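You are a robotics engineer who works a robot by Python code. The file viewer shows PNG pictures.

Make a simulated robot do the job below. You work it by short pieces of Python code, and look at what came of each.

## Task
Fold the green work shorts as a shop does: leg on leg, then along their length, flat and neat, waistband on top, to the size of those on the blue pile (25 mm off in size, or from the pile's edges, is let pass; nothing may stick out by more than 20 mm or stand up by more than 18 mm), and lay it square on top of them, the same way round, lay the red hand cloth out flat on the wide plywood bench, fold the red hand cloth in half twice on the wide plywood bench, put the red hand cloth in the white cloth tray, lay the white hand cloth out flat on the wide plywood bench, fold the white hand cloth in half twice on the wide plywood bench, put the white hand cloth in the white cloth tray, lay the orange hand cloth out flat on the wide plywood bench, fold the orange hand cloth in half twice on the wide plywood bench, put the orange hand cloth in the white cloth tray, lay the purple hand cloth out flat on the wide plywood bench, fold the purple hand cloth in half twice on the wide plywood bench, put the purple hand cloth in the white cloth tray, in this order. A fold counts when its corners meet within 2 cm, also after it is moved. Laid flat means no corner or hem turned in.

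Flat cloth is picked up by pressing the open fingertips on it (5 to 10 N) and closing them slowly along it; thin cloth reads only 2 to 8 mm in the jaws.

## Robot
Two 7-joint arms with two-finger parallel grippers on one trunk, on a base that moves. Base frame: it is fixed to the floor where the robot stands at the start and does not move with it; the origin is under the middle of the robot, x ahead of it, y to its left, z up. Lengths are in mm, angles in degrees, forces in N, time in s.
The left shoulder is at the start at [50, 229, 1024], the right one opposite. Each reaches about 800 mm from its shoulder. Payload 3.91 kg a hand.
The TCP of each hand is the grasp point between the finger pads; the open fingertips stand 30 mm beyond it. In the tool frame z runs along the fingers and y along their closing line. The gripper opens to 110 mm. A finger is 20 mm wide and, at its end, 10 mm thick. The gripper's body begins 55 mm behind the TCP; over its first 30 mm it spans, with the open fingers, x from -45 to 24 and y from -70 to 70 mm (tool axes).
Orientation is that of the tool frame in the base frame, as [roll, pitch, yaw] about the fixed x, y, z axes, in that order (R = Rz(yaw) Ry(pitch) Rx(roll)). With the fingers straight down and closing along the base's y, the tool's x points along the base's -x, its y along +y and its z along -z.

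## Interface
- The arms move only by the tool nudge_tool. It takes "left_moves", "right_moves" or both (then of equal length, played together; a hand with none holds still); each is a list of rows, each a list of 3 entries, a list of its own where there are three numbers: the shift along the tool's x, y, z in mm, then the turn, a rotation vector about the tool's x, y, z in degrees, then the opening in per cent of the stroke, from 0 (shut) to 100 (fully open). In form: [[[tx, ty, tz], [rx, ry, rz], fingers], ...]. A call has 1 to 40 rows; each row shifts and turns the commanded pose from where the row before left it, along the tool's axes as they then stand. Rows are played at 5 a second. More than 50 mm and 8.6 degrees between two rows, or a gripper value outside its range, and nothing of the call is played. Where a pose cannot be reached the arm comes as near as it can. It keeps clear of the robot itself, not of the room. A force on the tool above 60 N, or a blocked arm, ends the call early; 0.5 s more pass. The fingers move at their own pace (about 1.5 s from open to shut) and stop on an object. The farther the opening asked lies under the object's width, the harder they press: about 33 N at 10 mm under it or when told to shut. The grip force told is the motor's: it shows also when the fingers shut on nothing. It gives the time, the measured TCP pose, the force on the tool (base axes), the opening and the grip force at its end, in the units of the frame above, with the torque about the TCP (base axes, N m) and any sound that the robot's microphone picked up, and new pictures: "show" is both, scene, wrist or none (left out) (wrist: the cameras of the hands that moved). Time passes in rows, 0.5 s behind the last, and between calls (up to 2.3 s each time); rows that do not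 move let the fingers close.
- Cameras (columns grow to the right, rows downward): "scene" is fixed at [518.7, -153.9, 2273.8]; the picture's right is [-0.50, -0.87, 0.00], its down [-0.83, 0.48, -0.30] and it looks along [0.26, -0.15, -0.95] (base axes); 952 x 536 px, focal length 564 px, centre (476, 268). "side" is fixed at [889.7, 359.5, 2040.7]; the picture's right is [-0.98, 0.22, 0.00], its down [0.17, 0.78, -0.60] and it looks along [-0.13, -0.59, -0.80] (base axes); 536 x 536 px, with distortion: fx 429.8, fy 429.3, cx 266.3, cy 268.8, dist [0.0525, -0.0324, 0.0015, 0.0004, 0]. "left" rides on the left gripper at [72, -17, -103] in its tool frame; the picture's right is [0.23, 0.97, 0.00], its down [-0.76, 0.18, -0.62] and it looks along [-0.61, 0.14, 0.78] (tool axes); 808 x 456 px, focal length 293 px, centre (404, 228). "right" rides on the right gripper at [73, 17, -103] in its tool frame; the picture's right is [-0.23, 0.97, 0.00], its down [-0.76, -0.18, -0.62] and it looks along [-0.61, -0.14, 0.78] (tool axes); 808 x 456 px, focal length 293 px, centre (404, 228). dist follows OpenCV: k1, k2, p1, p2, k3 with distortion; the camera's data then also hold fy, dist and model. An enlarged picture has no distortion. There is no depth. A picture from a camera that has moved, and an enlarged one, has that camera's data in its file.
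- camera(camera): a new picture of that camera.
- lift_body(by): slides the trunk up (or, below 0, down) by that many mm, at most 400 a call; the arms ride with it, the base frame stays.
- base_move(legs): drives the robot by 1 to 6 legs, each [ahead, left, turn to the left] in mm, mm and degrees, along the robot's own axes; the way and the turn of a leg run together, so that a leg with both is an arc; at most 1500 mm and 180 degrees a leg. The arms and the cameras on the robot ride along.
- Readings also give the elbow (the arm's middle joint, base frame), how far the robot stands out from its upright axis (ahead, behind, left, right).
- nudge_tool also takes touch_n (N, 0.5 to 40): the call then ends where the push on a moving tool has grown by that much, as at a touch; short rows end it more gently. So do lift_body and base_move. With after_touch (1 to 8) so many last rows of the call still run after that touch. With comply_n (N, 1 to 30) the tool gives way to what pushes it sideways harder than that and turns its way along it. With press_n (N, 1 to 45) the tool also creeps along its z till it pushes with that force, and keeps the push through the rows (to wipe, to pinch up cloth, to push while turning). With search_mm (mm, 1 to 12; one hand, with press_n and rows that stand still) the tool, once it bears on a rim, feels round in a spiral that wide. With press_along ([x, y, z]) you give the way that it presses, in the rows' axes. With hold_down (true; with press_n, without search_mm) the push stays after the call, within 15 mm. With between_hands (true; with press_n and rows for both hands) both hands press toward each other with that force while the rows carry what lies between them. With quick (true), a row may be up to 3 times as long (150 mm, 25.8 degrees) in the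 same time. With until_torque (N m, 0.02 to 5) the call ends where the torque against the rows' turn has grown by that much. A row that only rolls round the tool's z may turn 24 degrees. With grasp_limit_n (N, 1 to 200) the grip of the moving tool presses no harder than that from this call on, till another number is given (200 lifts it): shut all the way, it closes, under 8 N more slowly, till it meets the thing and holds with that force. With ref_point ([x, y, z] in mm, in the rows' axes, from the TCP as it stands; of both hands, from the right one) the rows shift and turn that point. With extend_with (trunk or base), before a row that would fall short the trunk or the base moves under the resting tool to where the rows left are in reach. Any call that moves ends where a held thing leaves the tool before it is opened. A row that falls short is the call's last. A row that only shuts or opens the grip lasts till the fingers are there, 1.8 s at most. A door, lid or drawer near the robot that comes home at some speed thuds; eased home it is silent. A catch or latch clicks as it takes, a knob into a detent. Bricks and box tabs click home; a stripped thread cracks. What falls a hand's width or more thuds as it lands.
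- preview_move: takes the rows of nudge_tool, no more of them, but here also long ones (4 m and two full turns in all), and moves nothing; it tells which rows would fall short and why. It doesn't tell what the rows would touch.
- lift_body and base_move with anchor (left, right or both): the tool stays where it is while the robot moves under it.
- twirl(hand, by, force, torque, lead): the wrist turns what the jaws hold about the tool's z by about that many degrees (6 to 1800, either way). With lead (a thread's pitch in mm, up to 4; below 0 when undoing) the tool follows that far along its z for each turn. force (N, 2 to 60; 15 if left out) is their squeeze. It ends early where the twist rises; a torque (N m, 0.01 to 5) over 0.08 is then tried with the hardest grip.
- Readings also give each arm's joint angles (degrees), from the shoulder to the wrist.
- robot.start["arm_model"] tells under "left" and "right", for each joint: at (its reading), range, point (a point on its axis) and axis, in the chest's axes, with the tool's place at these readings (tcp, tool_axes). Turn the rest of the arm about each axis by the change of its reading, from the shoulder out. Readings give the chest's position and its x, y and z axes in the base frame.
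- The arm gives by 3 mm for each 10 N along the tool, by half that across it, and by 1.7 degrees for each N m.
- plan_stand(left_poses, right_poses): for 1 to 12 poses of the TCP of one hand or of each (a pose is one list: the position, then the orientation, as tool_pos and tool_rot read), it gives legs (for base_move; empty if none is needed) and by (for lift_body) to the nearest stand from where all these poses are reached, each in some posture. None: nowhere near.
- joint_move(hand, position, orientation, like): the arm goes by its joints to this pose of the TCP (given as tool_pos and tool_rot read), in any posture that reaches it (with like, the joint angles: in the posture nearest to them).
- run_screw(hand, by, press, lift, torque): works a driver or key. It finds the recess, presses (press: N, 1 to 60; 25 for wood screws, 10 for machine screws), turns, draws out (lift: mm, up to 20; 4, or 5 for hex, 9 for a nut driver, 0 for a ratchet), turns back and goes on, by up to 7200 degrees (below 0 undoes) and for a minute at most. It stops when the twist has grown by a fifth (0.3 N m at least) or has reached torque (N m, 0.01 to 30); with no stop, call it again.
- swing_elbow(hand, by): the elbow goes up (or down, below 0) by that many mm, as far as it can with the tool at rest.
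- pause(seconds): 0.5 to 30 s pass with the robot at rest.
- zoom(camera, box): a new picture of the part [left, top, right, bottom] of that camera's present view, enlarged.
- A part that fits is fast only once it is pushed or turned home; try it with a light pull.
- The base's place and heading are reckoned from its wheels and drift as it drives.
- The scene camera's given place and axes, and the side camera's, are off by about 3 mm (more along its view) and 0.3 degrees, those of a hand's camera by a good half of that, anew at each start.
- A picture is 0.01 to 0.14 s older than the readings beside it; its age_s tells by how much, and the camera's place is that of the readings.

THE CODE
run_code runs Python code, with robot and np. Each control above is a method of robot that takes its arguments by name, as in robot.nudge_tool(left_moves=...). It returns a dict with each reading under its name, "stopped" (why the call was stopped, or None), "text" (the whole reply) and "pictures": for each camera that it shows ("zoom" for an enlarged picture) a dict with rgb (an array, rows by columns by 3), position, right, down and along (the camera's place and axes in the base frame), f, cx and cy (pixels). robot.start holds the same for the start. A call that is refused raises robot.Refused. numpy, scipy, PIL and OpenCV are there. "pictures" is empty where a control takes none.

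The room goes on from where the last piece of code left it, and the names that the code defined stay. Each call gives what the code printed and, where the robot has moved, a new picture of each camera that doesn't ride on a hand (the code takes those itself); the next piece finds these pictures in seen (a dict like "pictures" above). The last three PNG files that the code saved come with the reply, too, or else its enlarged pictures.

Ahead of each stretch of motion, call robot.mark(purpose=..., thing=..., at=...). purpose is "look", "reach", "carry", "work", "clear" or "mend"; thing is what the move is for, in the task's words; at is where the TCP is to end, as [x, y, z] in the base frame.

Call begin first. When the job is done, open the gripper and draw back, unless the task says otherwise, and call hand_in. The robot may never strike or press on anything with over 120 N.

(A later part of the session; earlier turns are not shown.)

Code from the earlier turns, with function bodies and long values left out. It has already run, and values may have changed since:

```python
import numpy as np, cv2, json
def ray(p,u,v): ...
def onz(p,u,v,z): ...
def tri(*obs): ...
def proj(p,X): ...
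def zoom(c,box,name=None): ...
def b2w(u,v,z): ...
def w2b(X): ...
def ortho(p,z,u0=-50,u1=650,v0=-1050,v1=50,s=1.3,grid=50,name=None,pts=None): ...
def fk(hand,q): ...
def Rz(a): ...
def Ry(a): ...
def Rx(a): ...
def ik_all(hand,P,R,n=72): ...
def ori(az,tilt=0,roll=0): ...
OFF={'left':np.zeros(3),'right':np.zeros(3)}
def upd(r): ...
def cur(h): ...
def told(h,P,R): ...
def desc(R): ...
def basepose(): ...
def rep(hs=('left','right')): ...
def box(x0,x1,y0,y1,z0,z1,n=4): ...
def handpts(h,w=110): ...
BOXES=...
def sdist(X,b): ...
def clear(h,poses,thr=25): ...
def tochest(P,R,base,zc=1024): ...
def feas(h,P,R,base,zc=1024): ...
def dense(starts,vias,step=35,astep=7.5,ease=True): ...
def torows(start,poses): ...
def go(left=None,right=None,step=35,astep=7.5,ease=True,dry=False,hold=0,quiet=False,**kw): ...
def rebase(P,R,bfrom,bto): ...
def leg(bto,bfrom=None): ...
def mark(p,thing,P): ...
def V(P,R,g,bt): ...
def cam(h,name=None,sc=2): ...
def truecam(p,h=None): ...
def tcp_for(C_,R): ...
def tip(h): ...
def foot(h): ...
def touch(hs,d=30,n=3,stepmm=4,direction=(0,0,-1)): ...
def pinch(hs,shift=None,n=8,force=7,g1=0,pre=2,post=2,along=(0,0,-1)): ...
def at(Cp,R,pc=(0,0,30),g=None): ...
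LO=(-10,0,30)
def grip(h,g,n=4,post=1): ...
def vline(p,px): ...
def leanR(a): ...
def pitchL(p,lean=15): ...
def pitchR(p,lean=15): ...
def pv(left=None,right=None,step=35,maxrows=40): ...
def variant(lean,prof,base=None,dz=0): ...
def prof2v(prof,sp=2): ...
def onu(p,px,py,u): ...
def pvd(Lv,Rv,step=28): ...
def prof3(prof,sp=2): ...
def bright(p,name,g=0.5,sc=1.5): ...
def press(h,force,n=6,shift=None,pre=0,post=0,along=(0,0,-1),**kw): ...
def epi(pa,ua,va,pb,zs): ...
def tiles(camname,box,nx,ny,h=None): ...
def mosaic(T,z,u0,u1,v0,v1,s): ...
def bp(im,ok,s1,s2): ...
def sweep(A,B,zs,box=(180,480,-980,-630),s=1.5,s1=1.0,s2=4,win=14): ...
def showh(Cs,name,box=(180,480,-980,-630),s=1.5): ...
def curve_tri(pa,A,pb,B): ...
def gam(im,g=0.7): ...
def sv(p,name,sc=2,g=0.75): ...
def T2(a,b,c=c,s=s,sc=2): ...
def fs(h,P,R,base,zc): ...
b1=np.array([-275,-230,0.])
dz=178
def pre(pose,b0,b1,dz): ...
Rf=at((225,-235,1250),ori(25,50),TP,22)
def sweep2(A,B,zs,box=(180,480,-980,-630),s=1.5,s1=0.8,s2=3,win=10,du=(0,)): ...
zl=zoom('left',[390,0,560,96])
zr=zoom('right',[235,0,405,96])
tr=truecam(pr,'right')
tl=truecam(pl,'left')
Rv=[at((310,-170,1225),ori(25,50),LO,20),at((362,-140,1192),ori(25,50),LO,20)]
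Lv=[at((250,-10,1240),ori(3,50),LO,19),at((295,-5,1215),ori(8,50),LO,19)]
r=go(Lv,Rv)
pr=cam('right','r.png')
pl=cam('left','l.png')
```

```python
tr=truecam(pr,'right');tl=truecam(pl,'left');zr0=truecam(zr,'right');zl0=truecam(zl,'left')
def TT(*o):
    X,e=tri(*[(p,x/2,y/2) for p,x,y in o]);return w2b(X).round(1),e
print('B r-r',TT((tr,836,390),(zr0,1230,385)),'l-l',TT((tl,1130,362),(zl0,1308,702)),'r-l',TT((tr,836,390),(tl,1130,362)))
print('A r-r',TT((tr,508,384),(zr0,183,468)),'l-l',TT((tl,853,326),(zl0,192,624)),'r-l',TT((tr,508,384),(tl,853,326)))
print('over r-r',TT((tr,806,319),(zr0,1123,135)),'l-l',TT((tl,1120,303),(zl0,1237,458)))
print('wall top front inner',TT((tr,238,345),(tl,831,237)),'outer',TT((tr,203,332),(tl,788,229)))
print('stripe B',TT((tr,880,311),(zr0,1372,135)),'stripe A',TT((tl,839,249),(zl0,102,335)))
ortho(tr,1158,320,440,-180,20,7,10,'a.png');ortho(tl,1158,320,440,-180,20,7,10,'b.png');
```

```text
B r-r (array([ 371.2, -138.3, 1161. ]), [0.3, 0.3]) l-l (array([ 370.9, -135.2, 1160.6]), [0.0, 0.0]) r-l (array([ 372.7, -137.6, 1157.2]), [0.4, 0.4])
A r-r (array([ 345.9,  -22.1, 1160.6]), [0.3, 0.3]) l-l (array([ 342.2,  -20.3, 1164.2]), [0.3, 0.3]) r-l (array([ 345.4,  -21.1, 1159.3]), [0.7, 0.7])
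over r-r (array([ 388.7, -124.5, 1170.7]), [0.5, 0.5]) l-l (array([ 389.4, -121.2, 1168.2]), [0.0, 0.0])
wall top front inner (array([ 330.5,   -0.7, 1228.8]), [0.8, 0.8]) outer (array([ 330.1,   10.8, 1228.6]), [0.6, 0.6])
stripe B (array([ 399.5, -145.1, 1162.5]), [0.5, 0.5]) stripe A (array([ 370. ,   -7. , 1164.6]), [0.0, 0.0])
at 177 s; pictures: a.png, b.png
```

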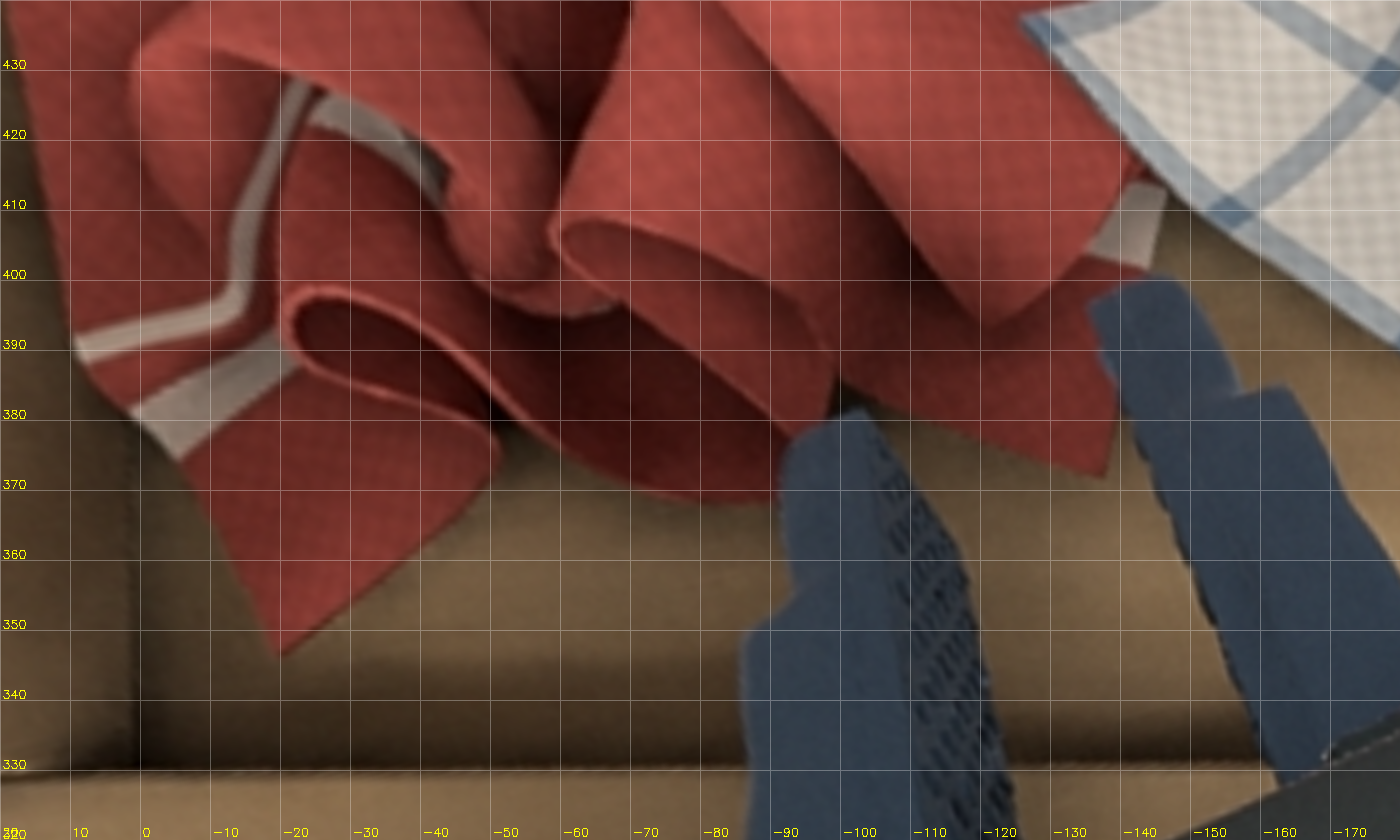

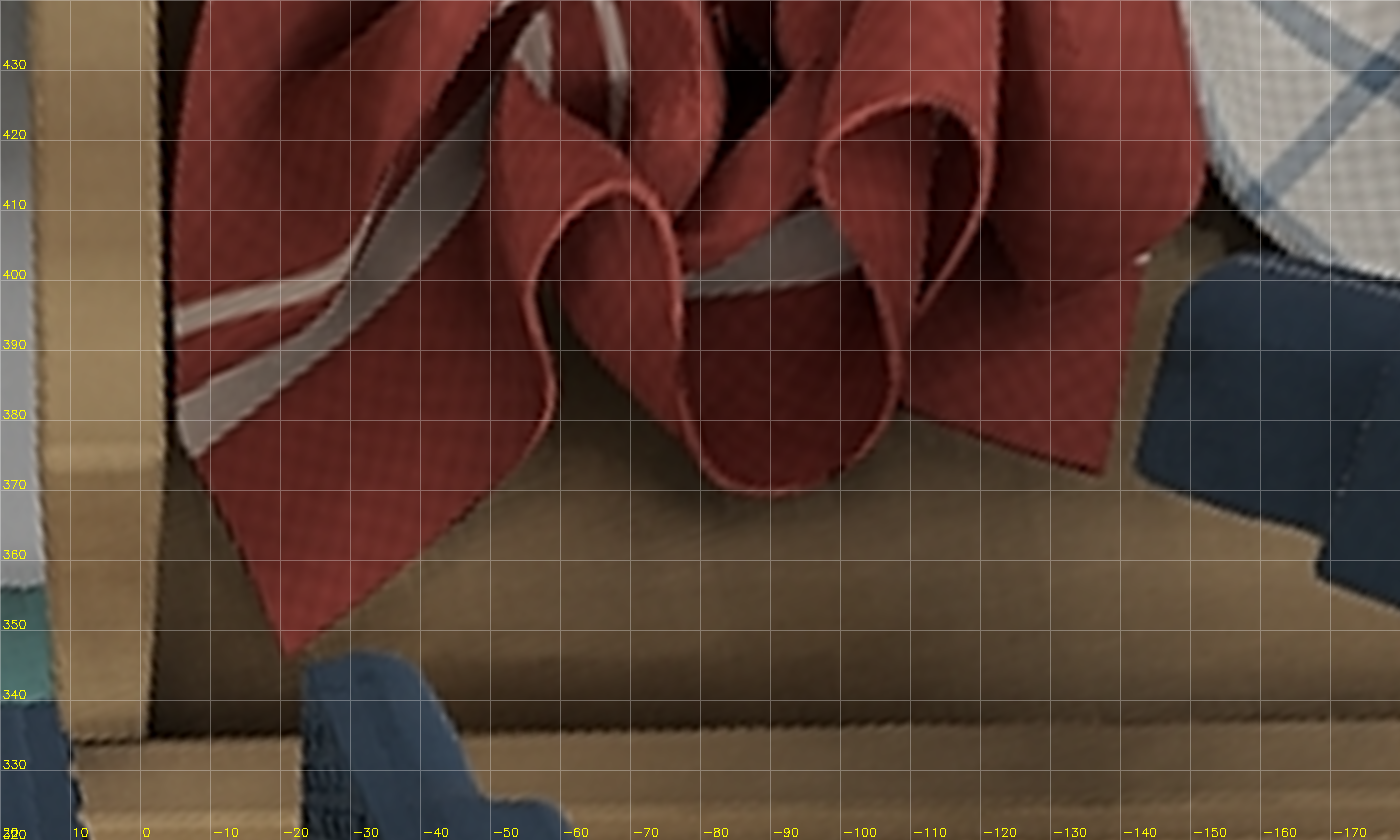

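```python
Rv=[at((377,-134.5,1171),ori(25,52),LO,16.5),at((384,-131,1161),ori(25,52),LO,16.5)]
D=go(right=Rv,step=[20,10],dry=True)
mark('reach','red hand cloth',Rv[-1][0])
r=go(right=Rv,step=[20,10],quiet=True)
r=press('right',6,n=4);rep(['right'])
zr=zoom('right',[320,90,490,230]);sv(zr,'zr.png');zl=zoom('left',[480,90,650,200]);sv(zl,'zl.png')
```

```text
rows 4 {'right': {('fing', 'shelf'): (6, 3), ('fing', 'lip'): (21, 3), ('body', 'lip'): (16, 3)}}
every row is in reach
{"right joints allow a turn about the tool's z of": [150.0, -220.0]}
right low edge [ 383.6 -130.9 1162.1] {'left_mean force': [-1.24, -0.15, -1.69], 'right_mean force': [0.67, -0.2, 4.23]}
t 178.6 stopped None base [-270.3 -228.8    0.6] chest z 1199.6
  right [ 367.4 -138.3 1188.2] [24.8 52.7 -0.2] w 17.8 gf 0.0 F [1.  0.1 6.6] q [ 100.    3.  -85.   66. -120.   59.   47.] elb [  86. -451. 1254.]
at 179 s; pictures: scene, side, zr.png, zl.png
```

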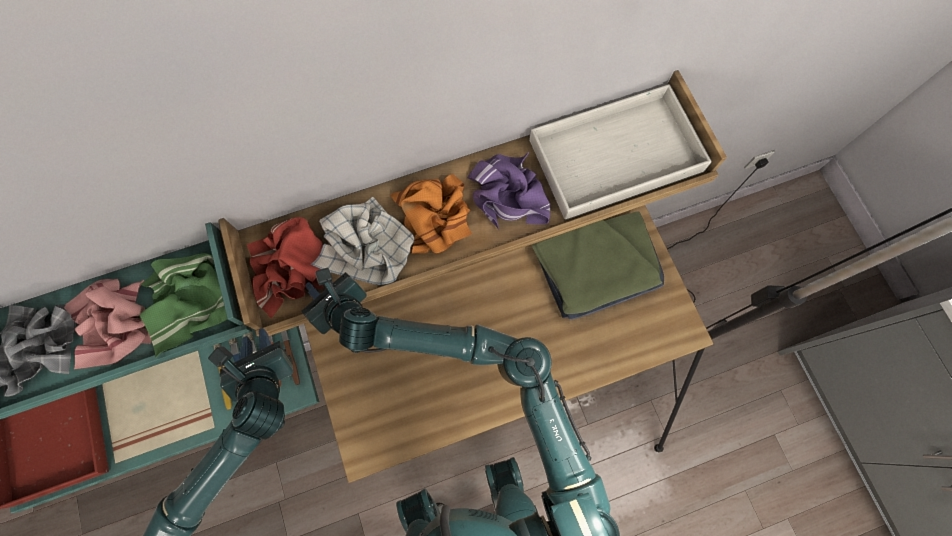

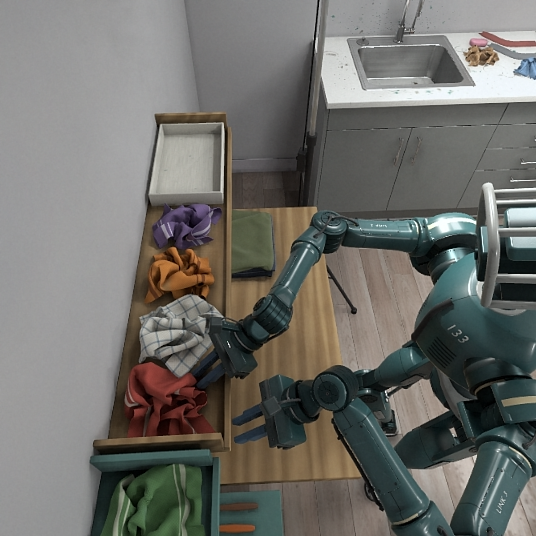

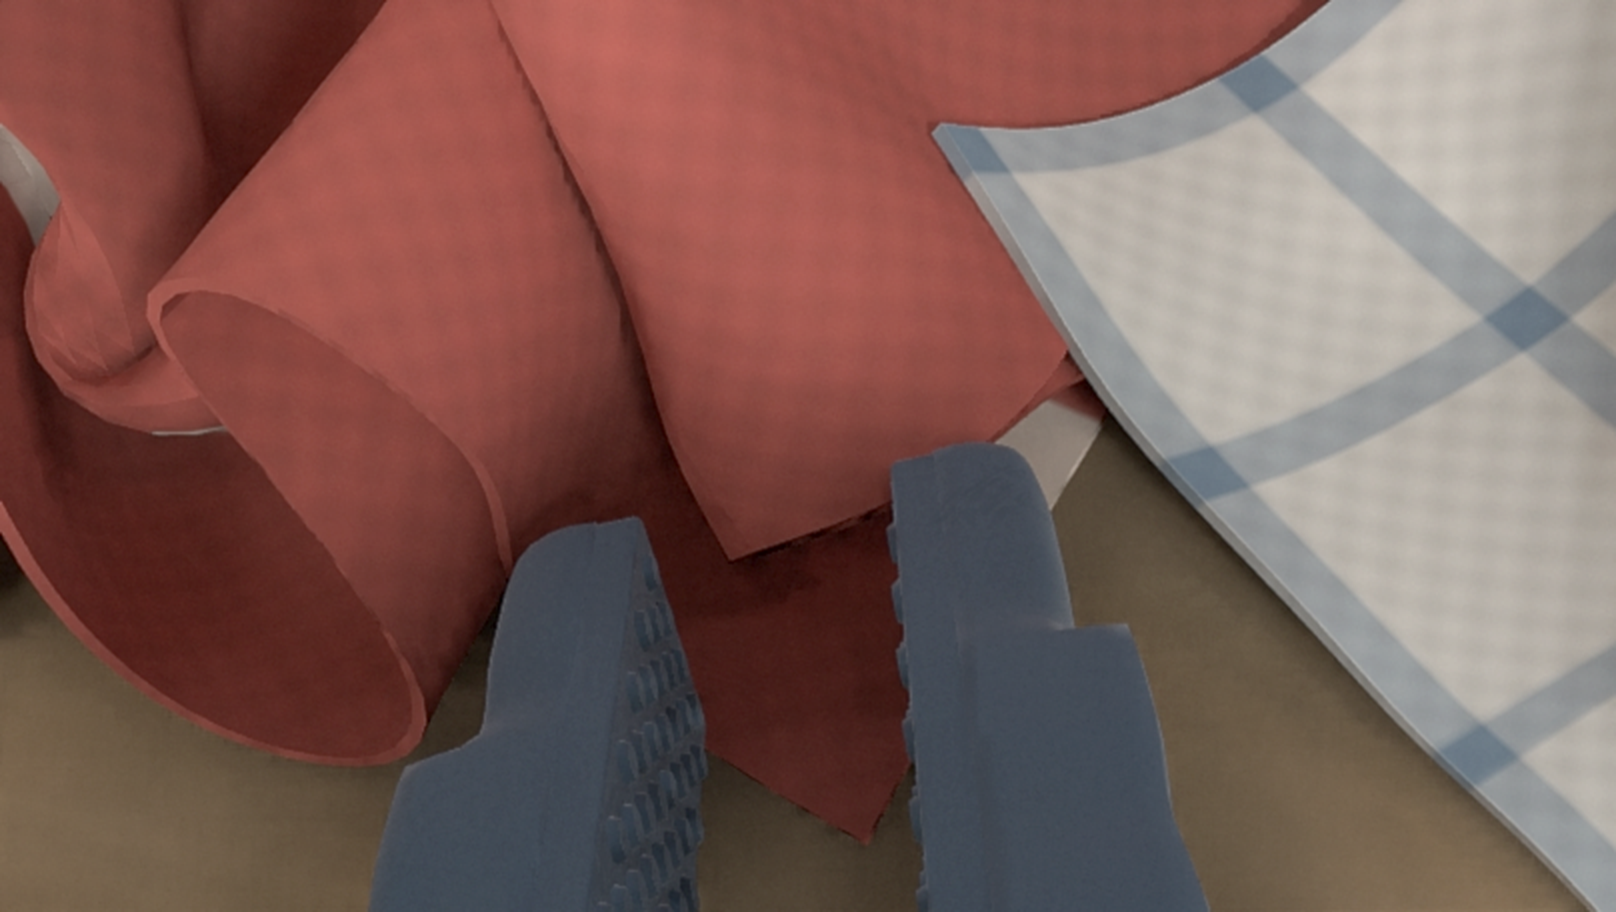

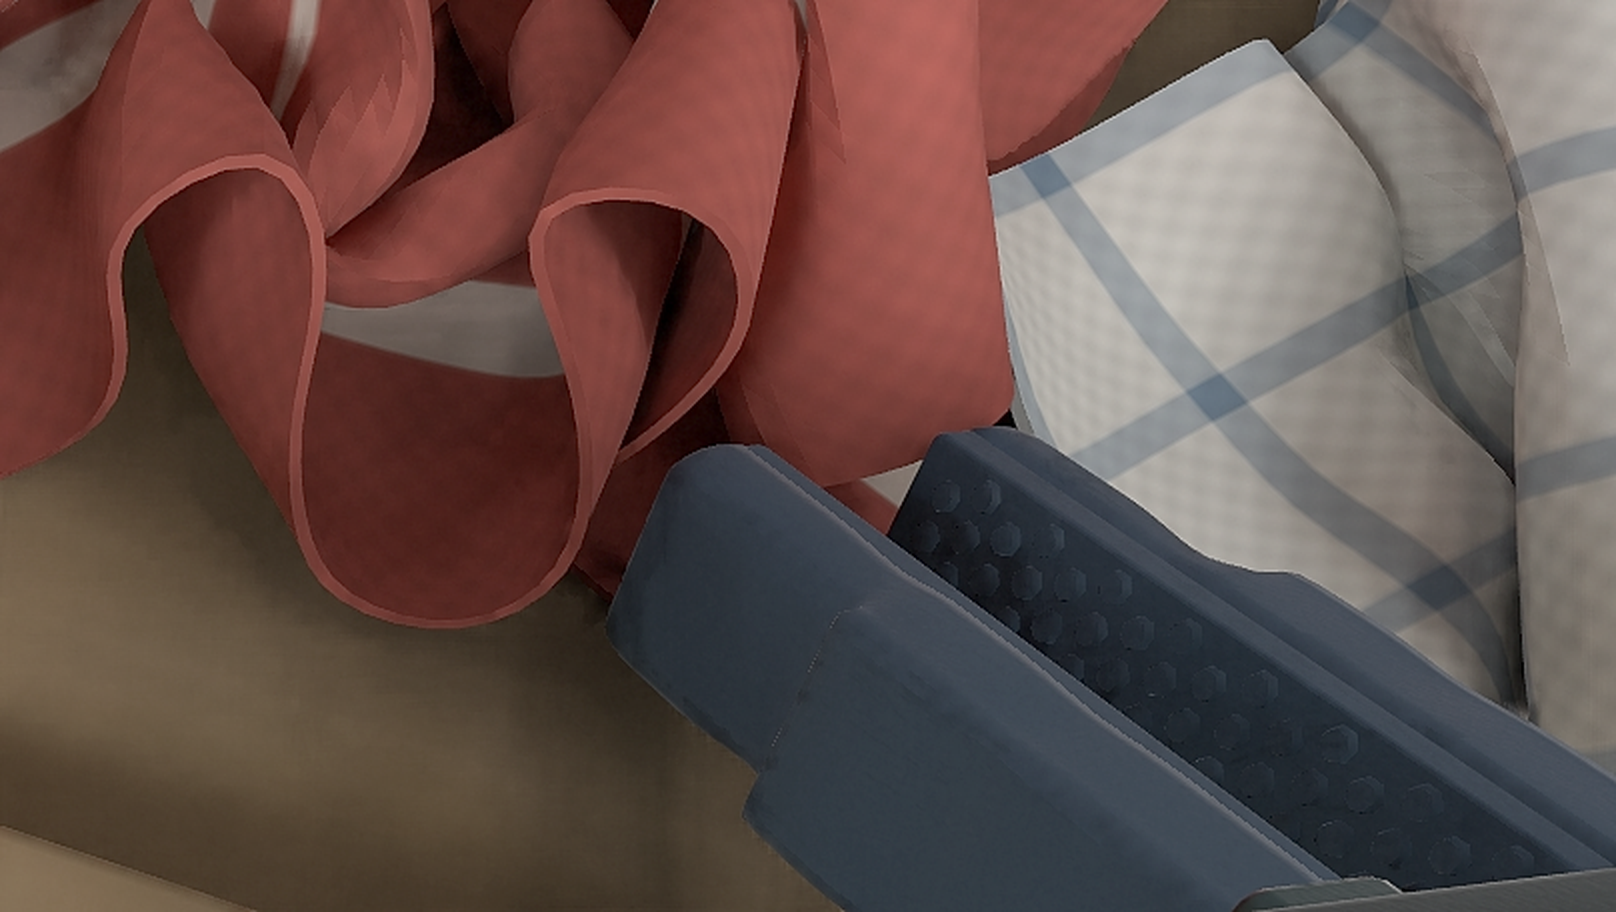

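```python
r=pinch('right',shift=[-2,-1,0],n=6,force=6,pre=0,post=2)
zr=zoom('right',[320,90,490,230]);sv(zr,'zr.png');zl=zoom('left',[480,90,650,200]);sv(zl,'zl.png')
```

```text
{'left_mean force': [-1.23, -0.13, -1.72], 'right_mean force': [0.27, 0.21, 6.53], "right joints allow a turn about the tool's z of": [150.0, -220.0]}
t 181.6 stopped None base [-270.3 -228.8    0.6] chest z 1199.5
  right [ 365.7 -139.  1188. ] [25.3 53.   0.2] w 0.0 gf 25.7 F [0.1 0.1 6.6] q [ 100.    3.  -85.   67. -120.   59.   48.] elb [  86. -453. 1253.]
at 182 s; pictures: scene, side, zr.png, zl.png
```

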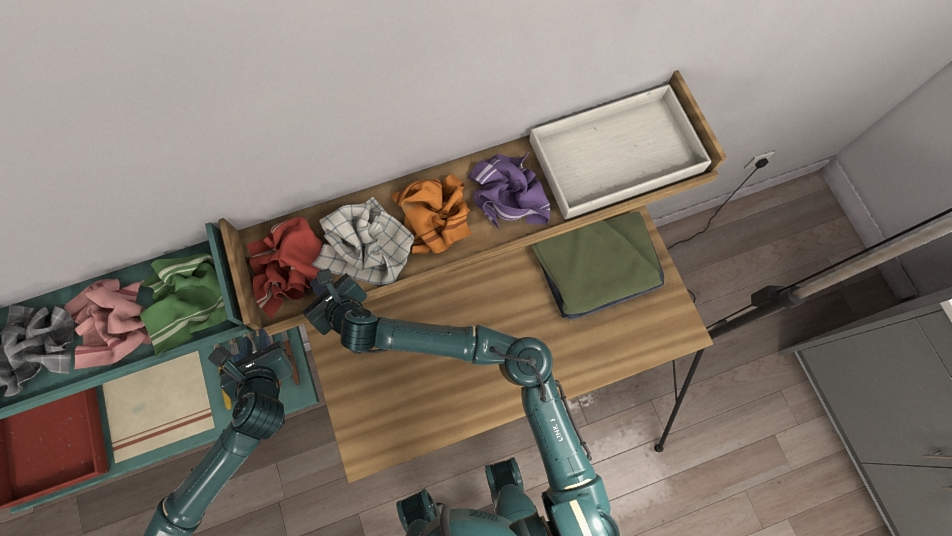

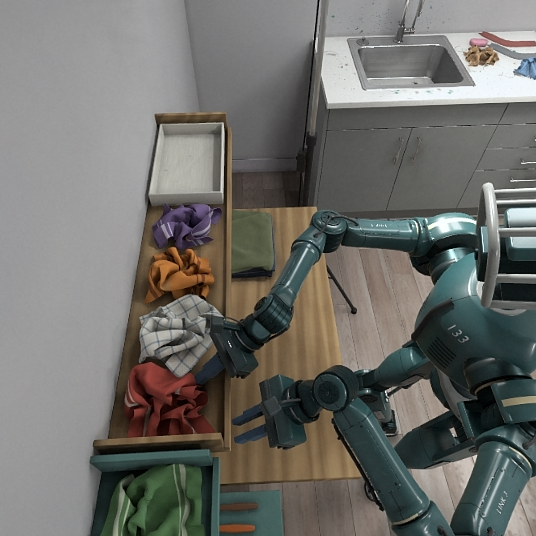

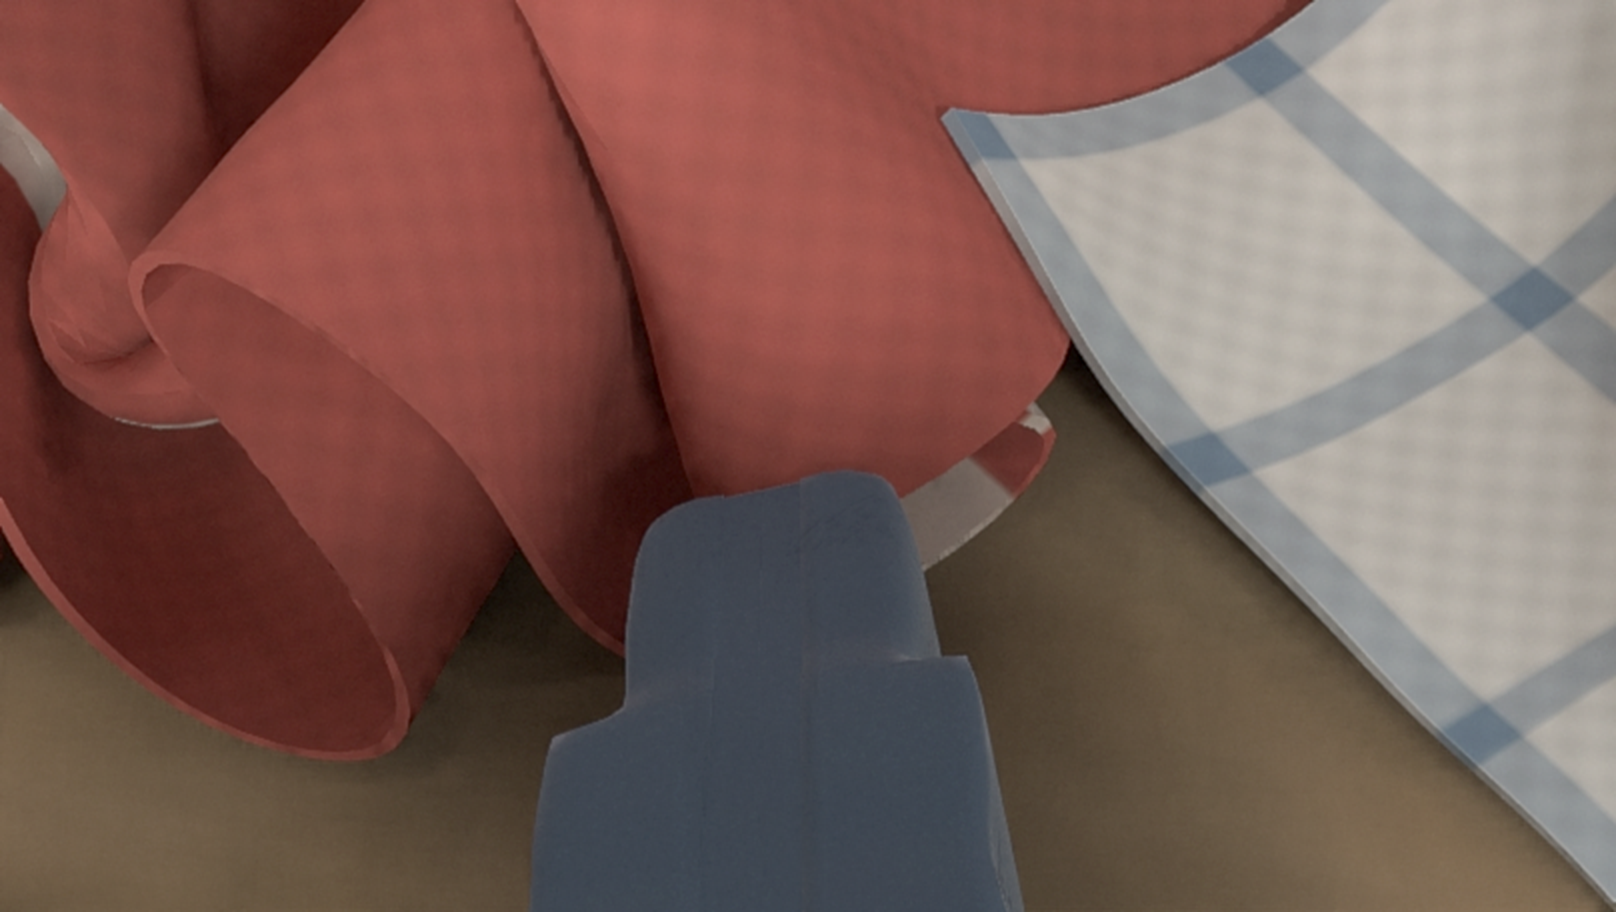

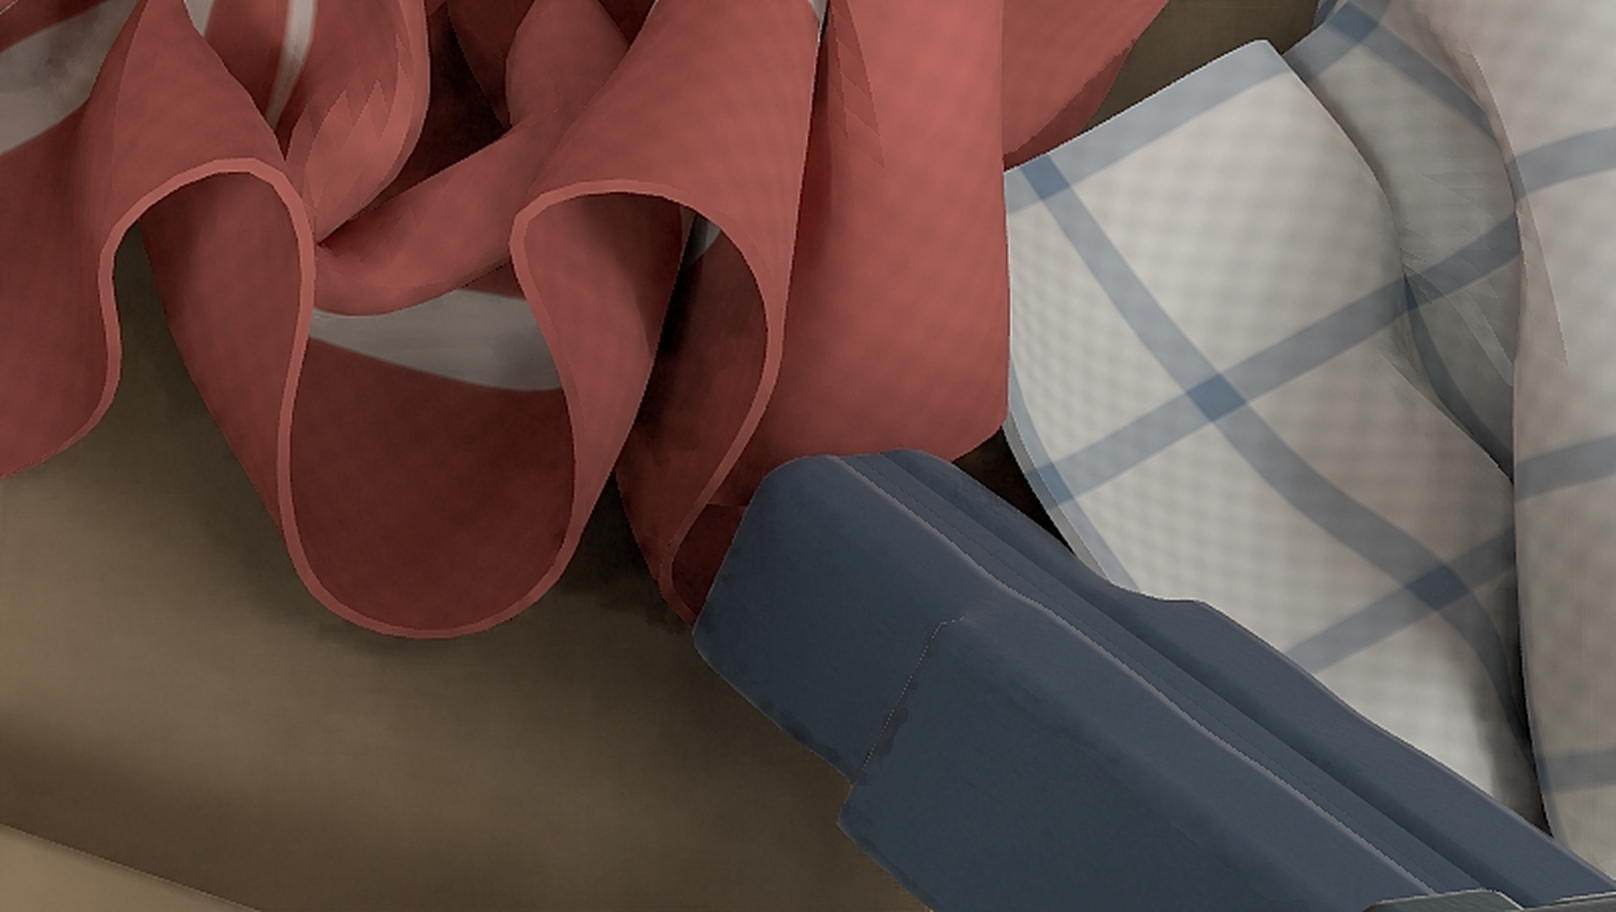

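```python
Rv=[at((372,-138,1176),ori(25,53),LO),at((345,-170,1195),ori(27,53),LO),at((328,-200,1200),ori(30,53),LO)]
Lv=[(None,None,None),at((305,-18,1210),ori(9,50),LO),at((325,-33,1198),ori(10,52),LO)]
D=go(Lv,Rv,dry=True)
mark('carry','red hand cloth',Rv[-1][0])
r=go(Lv,Rv,step=[12,22,22])
pr=cam('right','r.png');pl=cam('left','l.png')
```

```text
rows 4 {'left': {('fing', 'tealshelf'): (22, 1), ('fing', 'sideL'): (8, 2)}, 'right': {('fing', 'shelf'): (20, 0)}}
every row is in reach
{"left joints allow a turn about the tool's z of": [250.0, -140.0], "right joints allow a turn about the tool's z of": [160.0, -220.0]}
t 183.4 stopped None base [-270.3 -228.8    0.6] chest z 1200.4
  left [ 308.9  -35.8 1224.2] [ 9.9 52.1 -0.2] w 21.3 gf 0.1 F [-1.5 -0.3 -1.5] q [ 107.   43.  -86.  102. -123.   83.   69.] elb [   5.  199. 1271.]
  right [ 312.5 -208.5 1224.1] [29.5 52.1 -0.4] w 0.0 gf 26.0 F [-0.1  0.1  0.2] q [ 102.   20.  -81.   89. -114.   65.   46.] elb [  71. -542. 1267.]
at 183 s; pictures: scene, side, r.png, l.png
```

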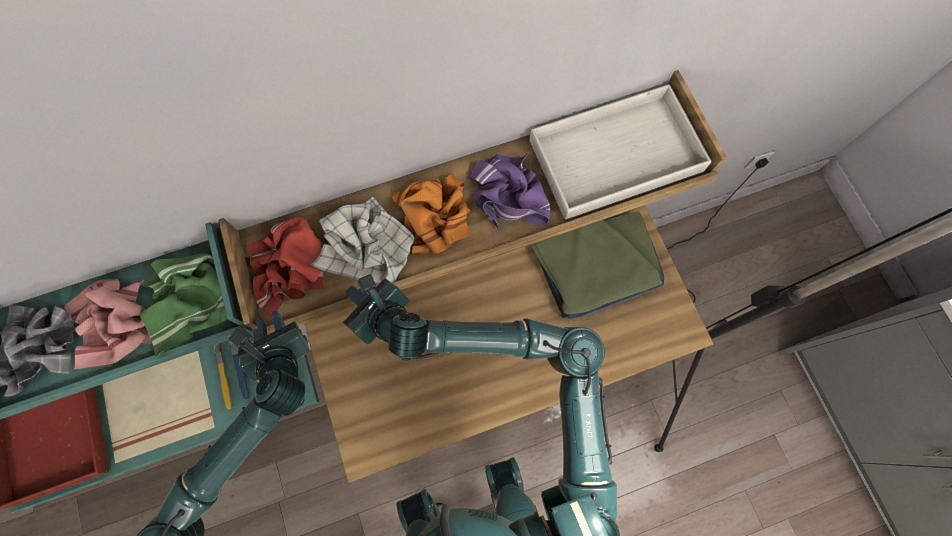

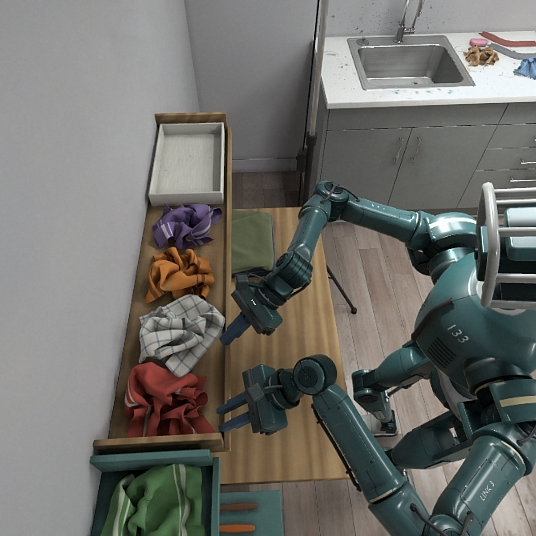

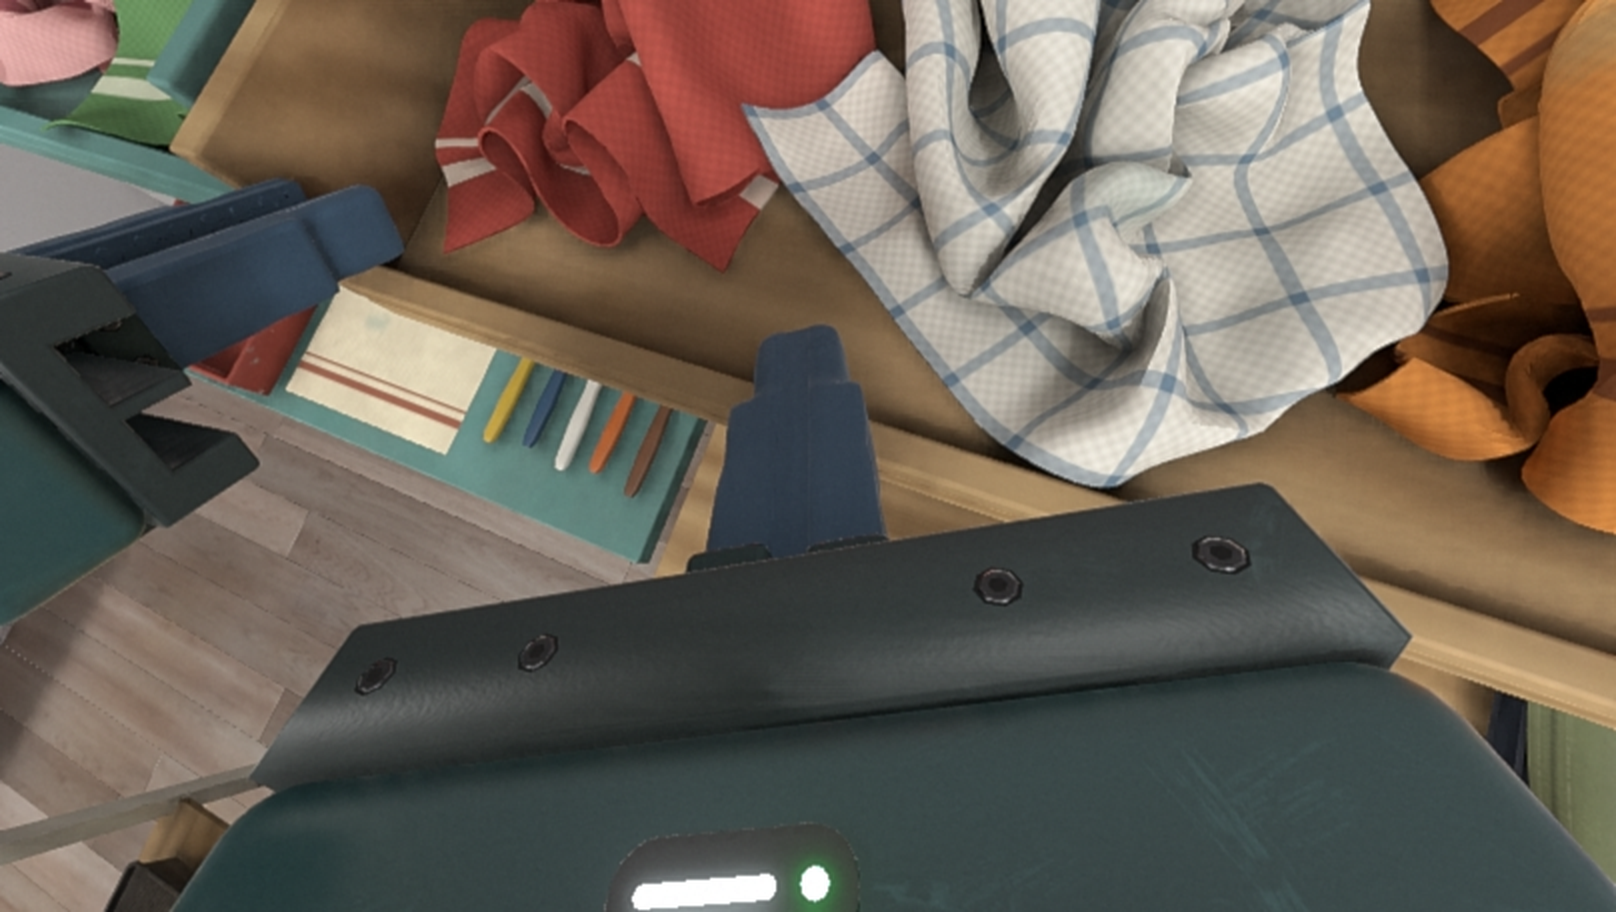

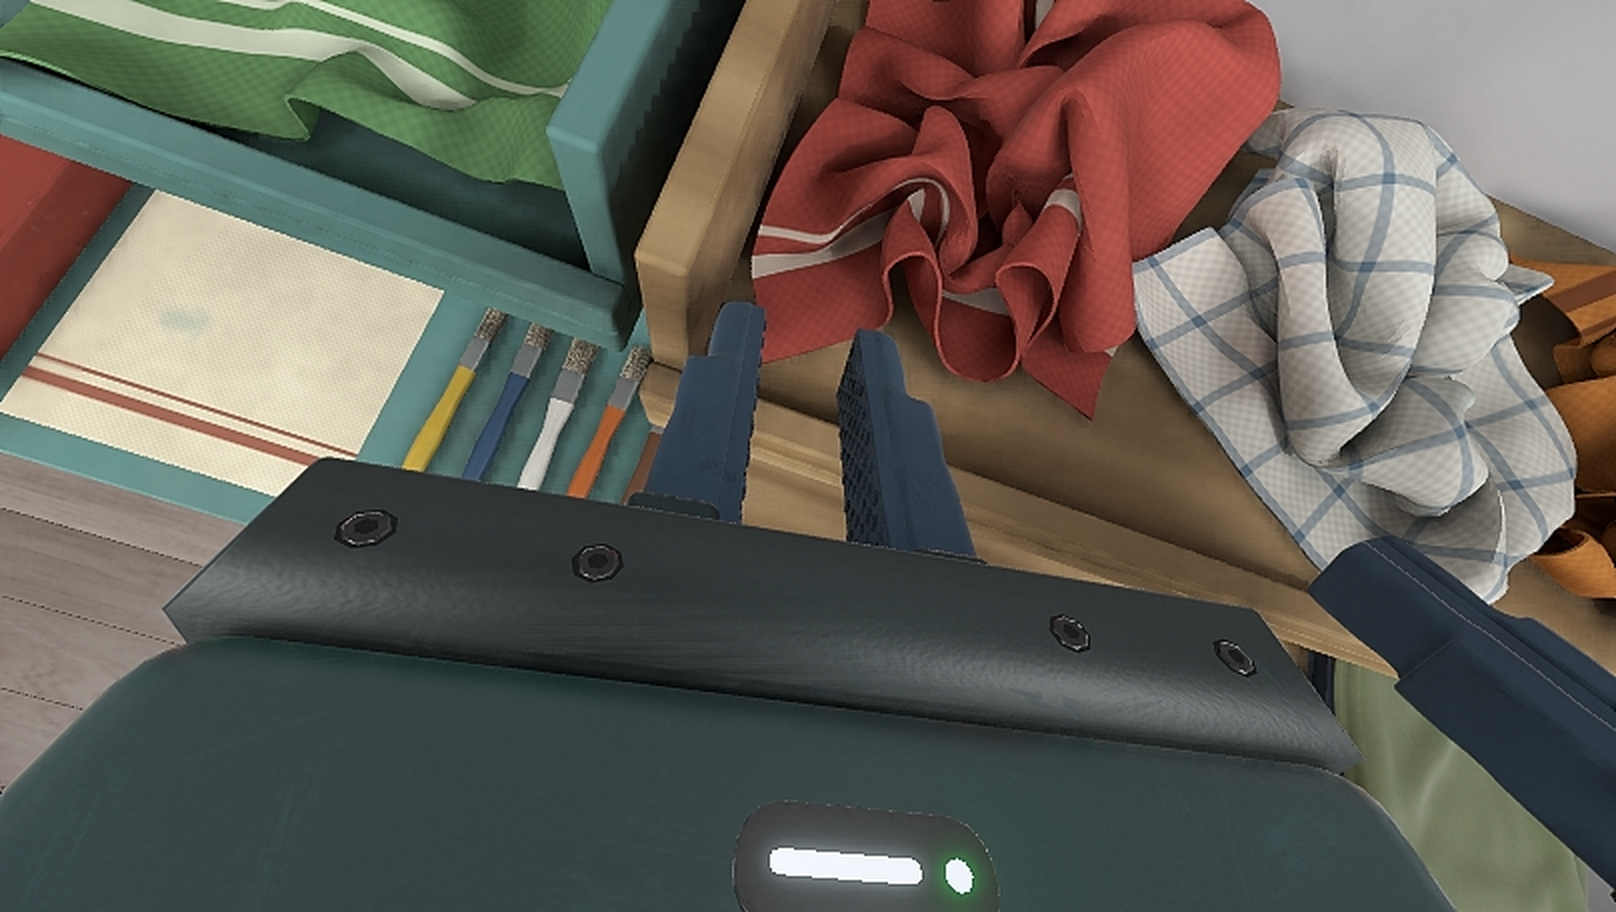

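```python
Lv=[at((348,-34,1182),ori(12,45),LO,26),at((369,-29.5,1164),ori(12,42),LO,26)]
D=go(Lv,step=[25,14],dry=True)
mark('reach','red hand cloth',Lv[-1][0])
r=go(Lv,step=[25,14],touch_n=8)
zl=zoom('left',[320,90,490,230]);sv(zl,'zl.png');zr=zoom('right',[170,40,340,150]);sv(zr,'zr.png')
```

```text
rows 5 {'left': {('fing', 'sideL'): (1, 4), ('fing', 'lip'): (16, 1), ('fing', 'shelf'): (9, 4), ('body', 'sideL'): (21, 4), ('body', 'tealshelf'): (19, 4)}}
every row is in reach
{"left joints allow a turn about the tool's z of": [230.0, -140.0]}
t 186.2 stopped None base [-270.4 -228.9    0.6] chest z 1200.4
  left [ 356.2  -32.8 1192.8] [12.3 42.   0.4] w 28.2 gf 0.1 F [-1.1 -0.8 -1.4] q [ 104.   36.  -86.   85. -117.   82.   60.] elb [  32.  166. 1264.]
at 186 s; pictures: scene, side, zl.png, zr.png
```

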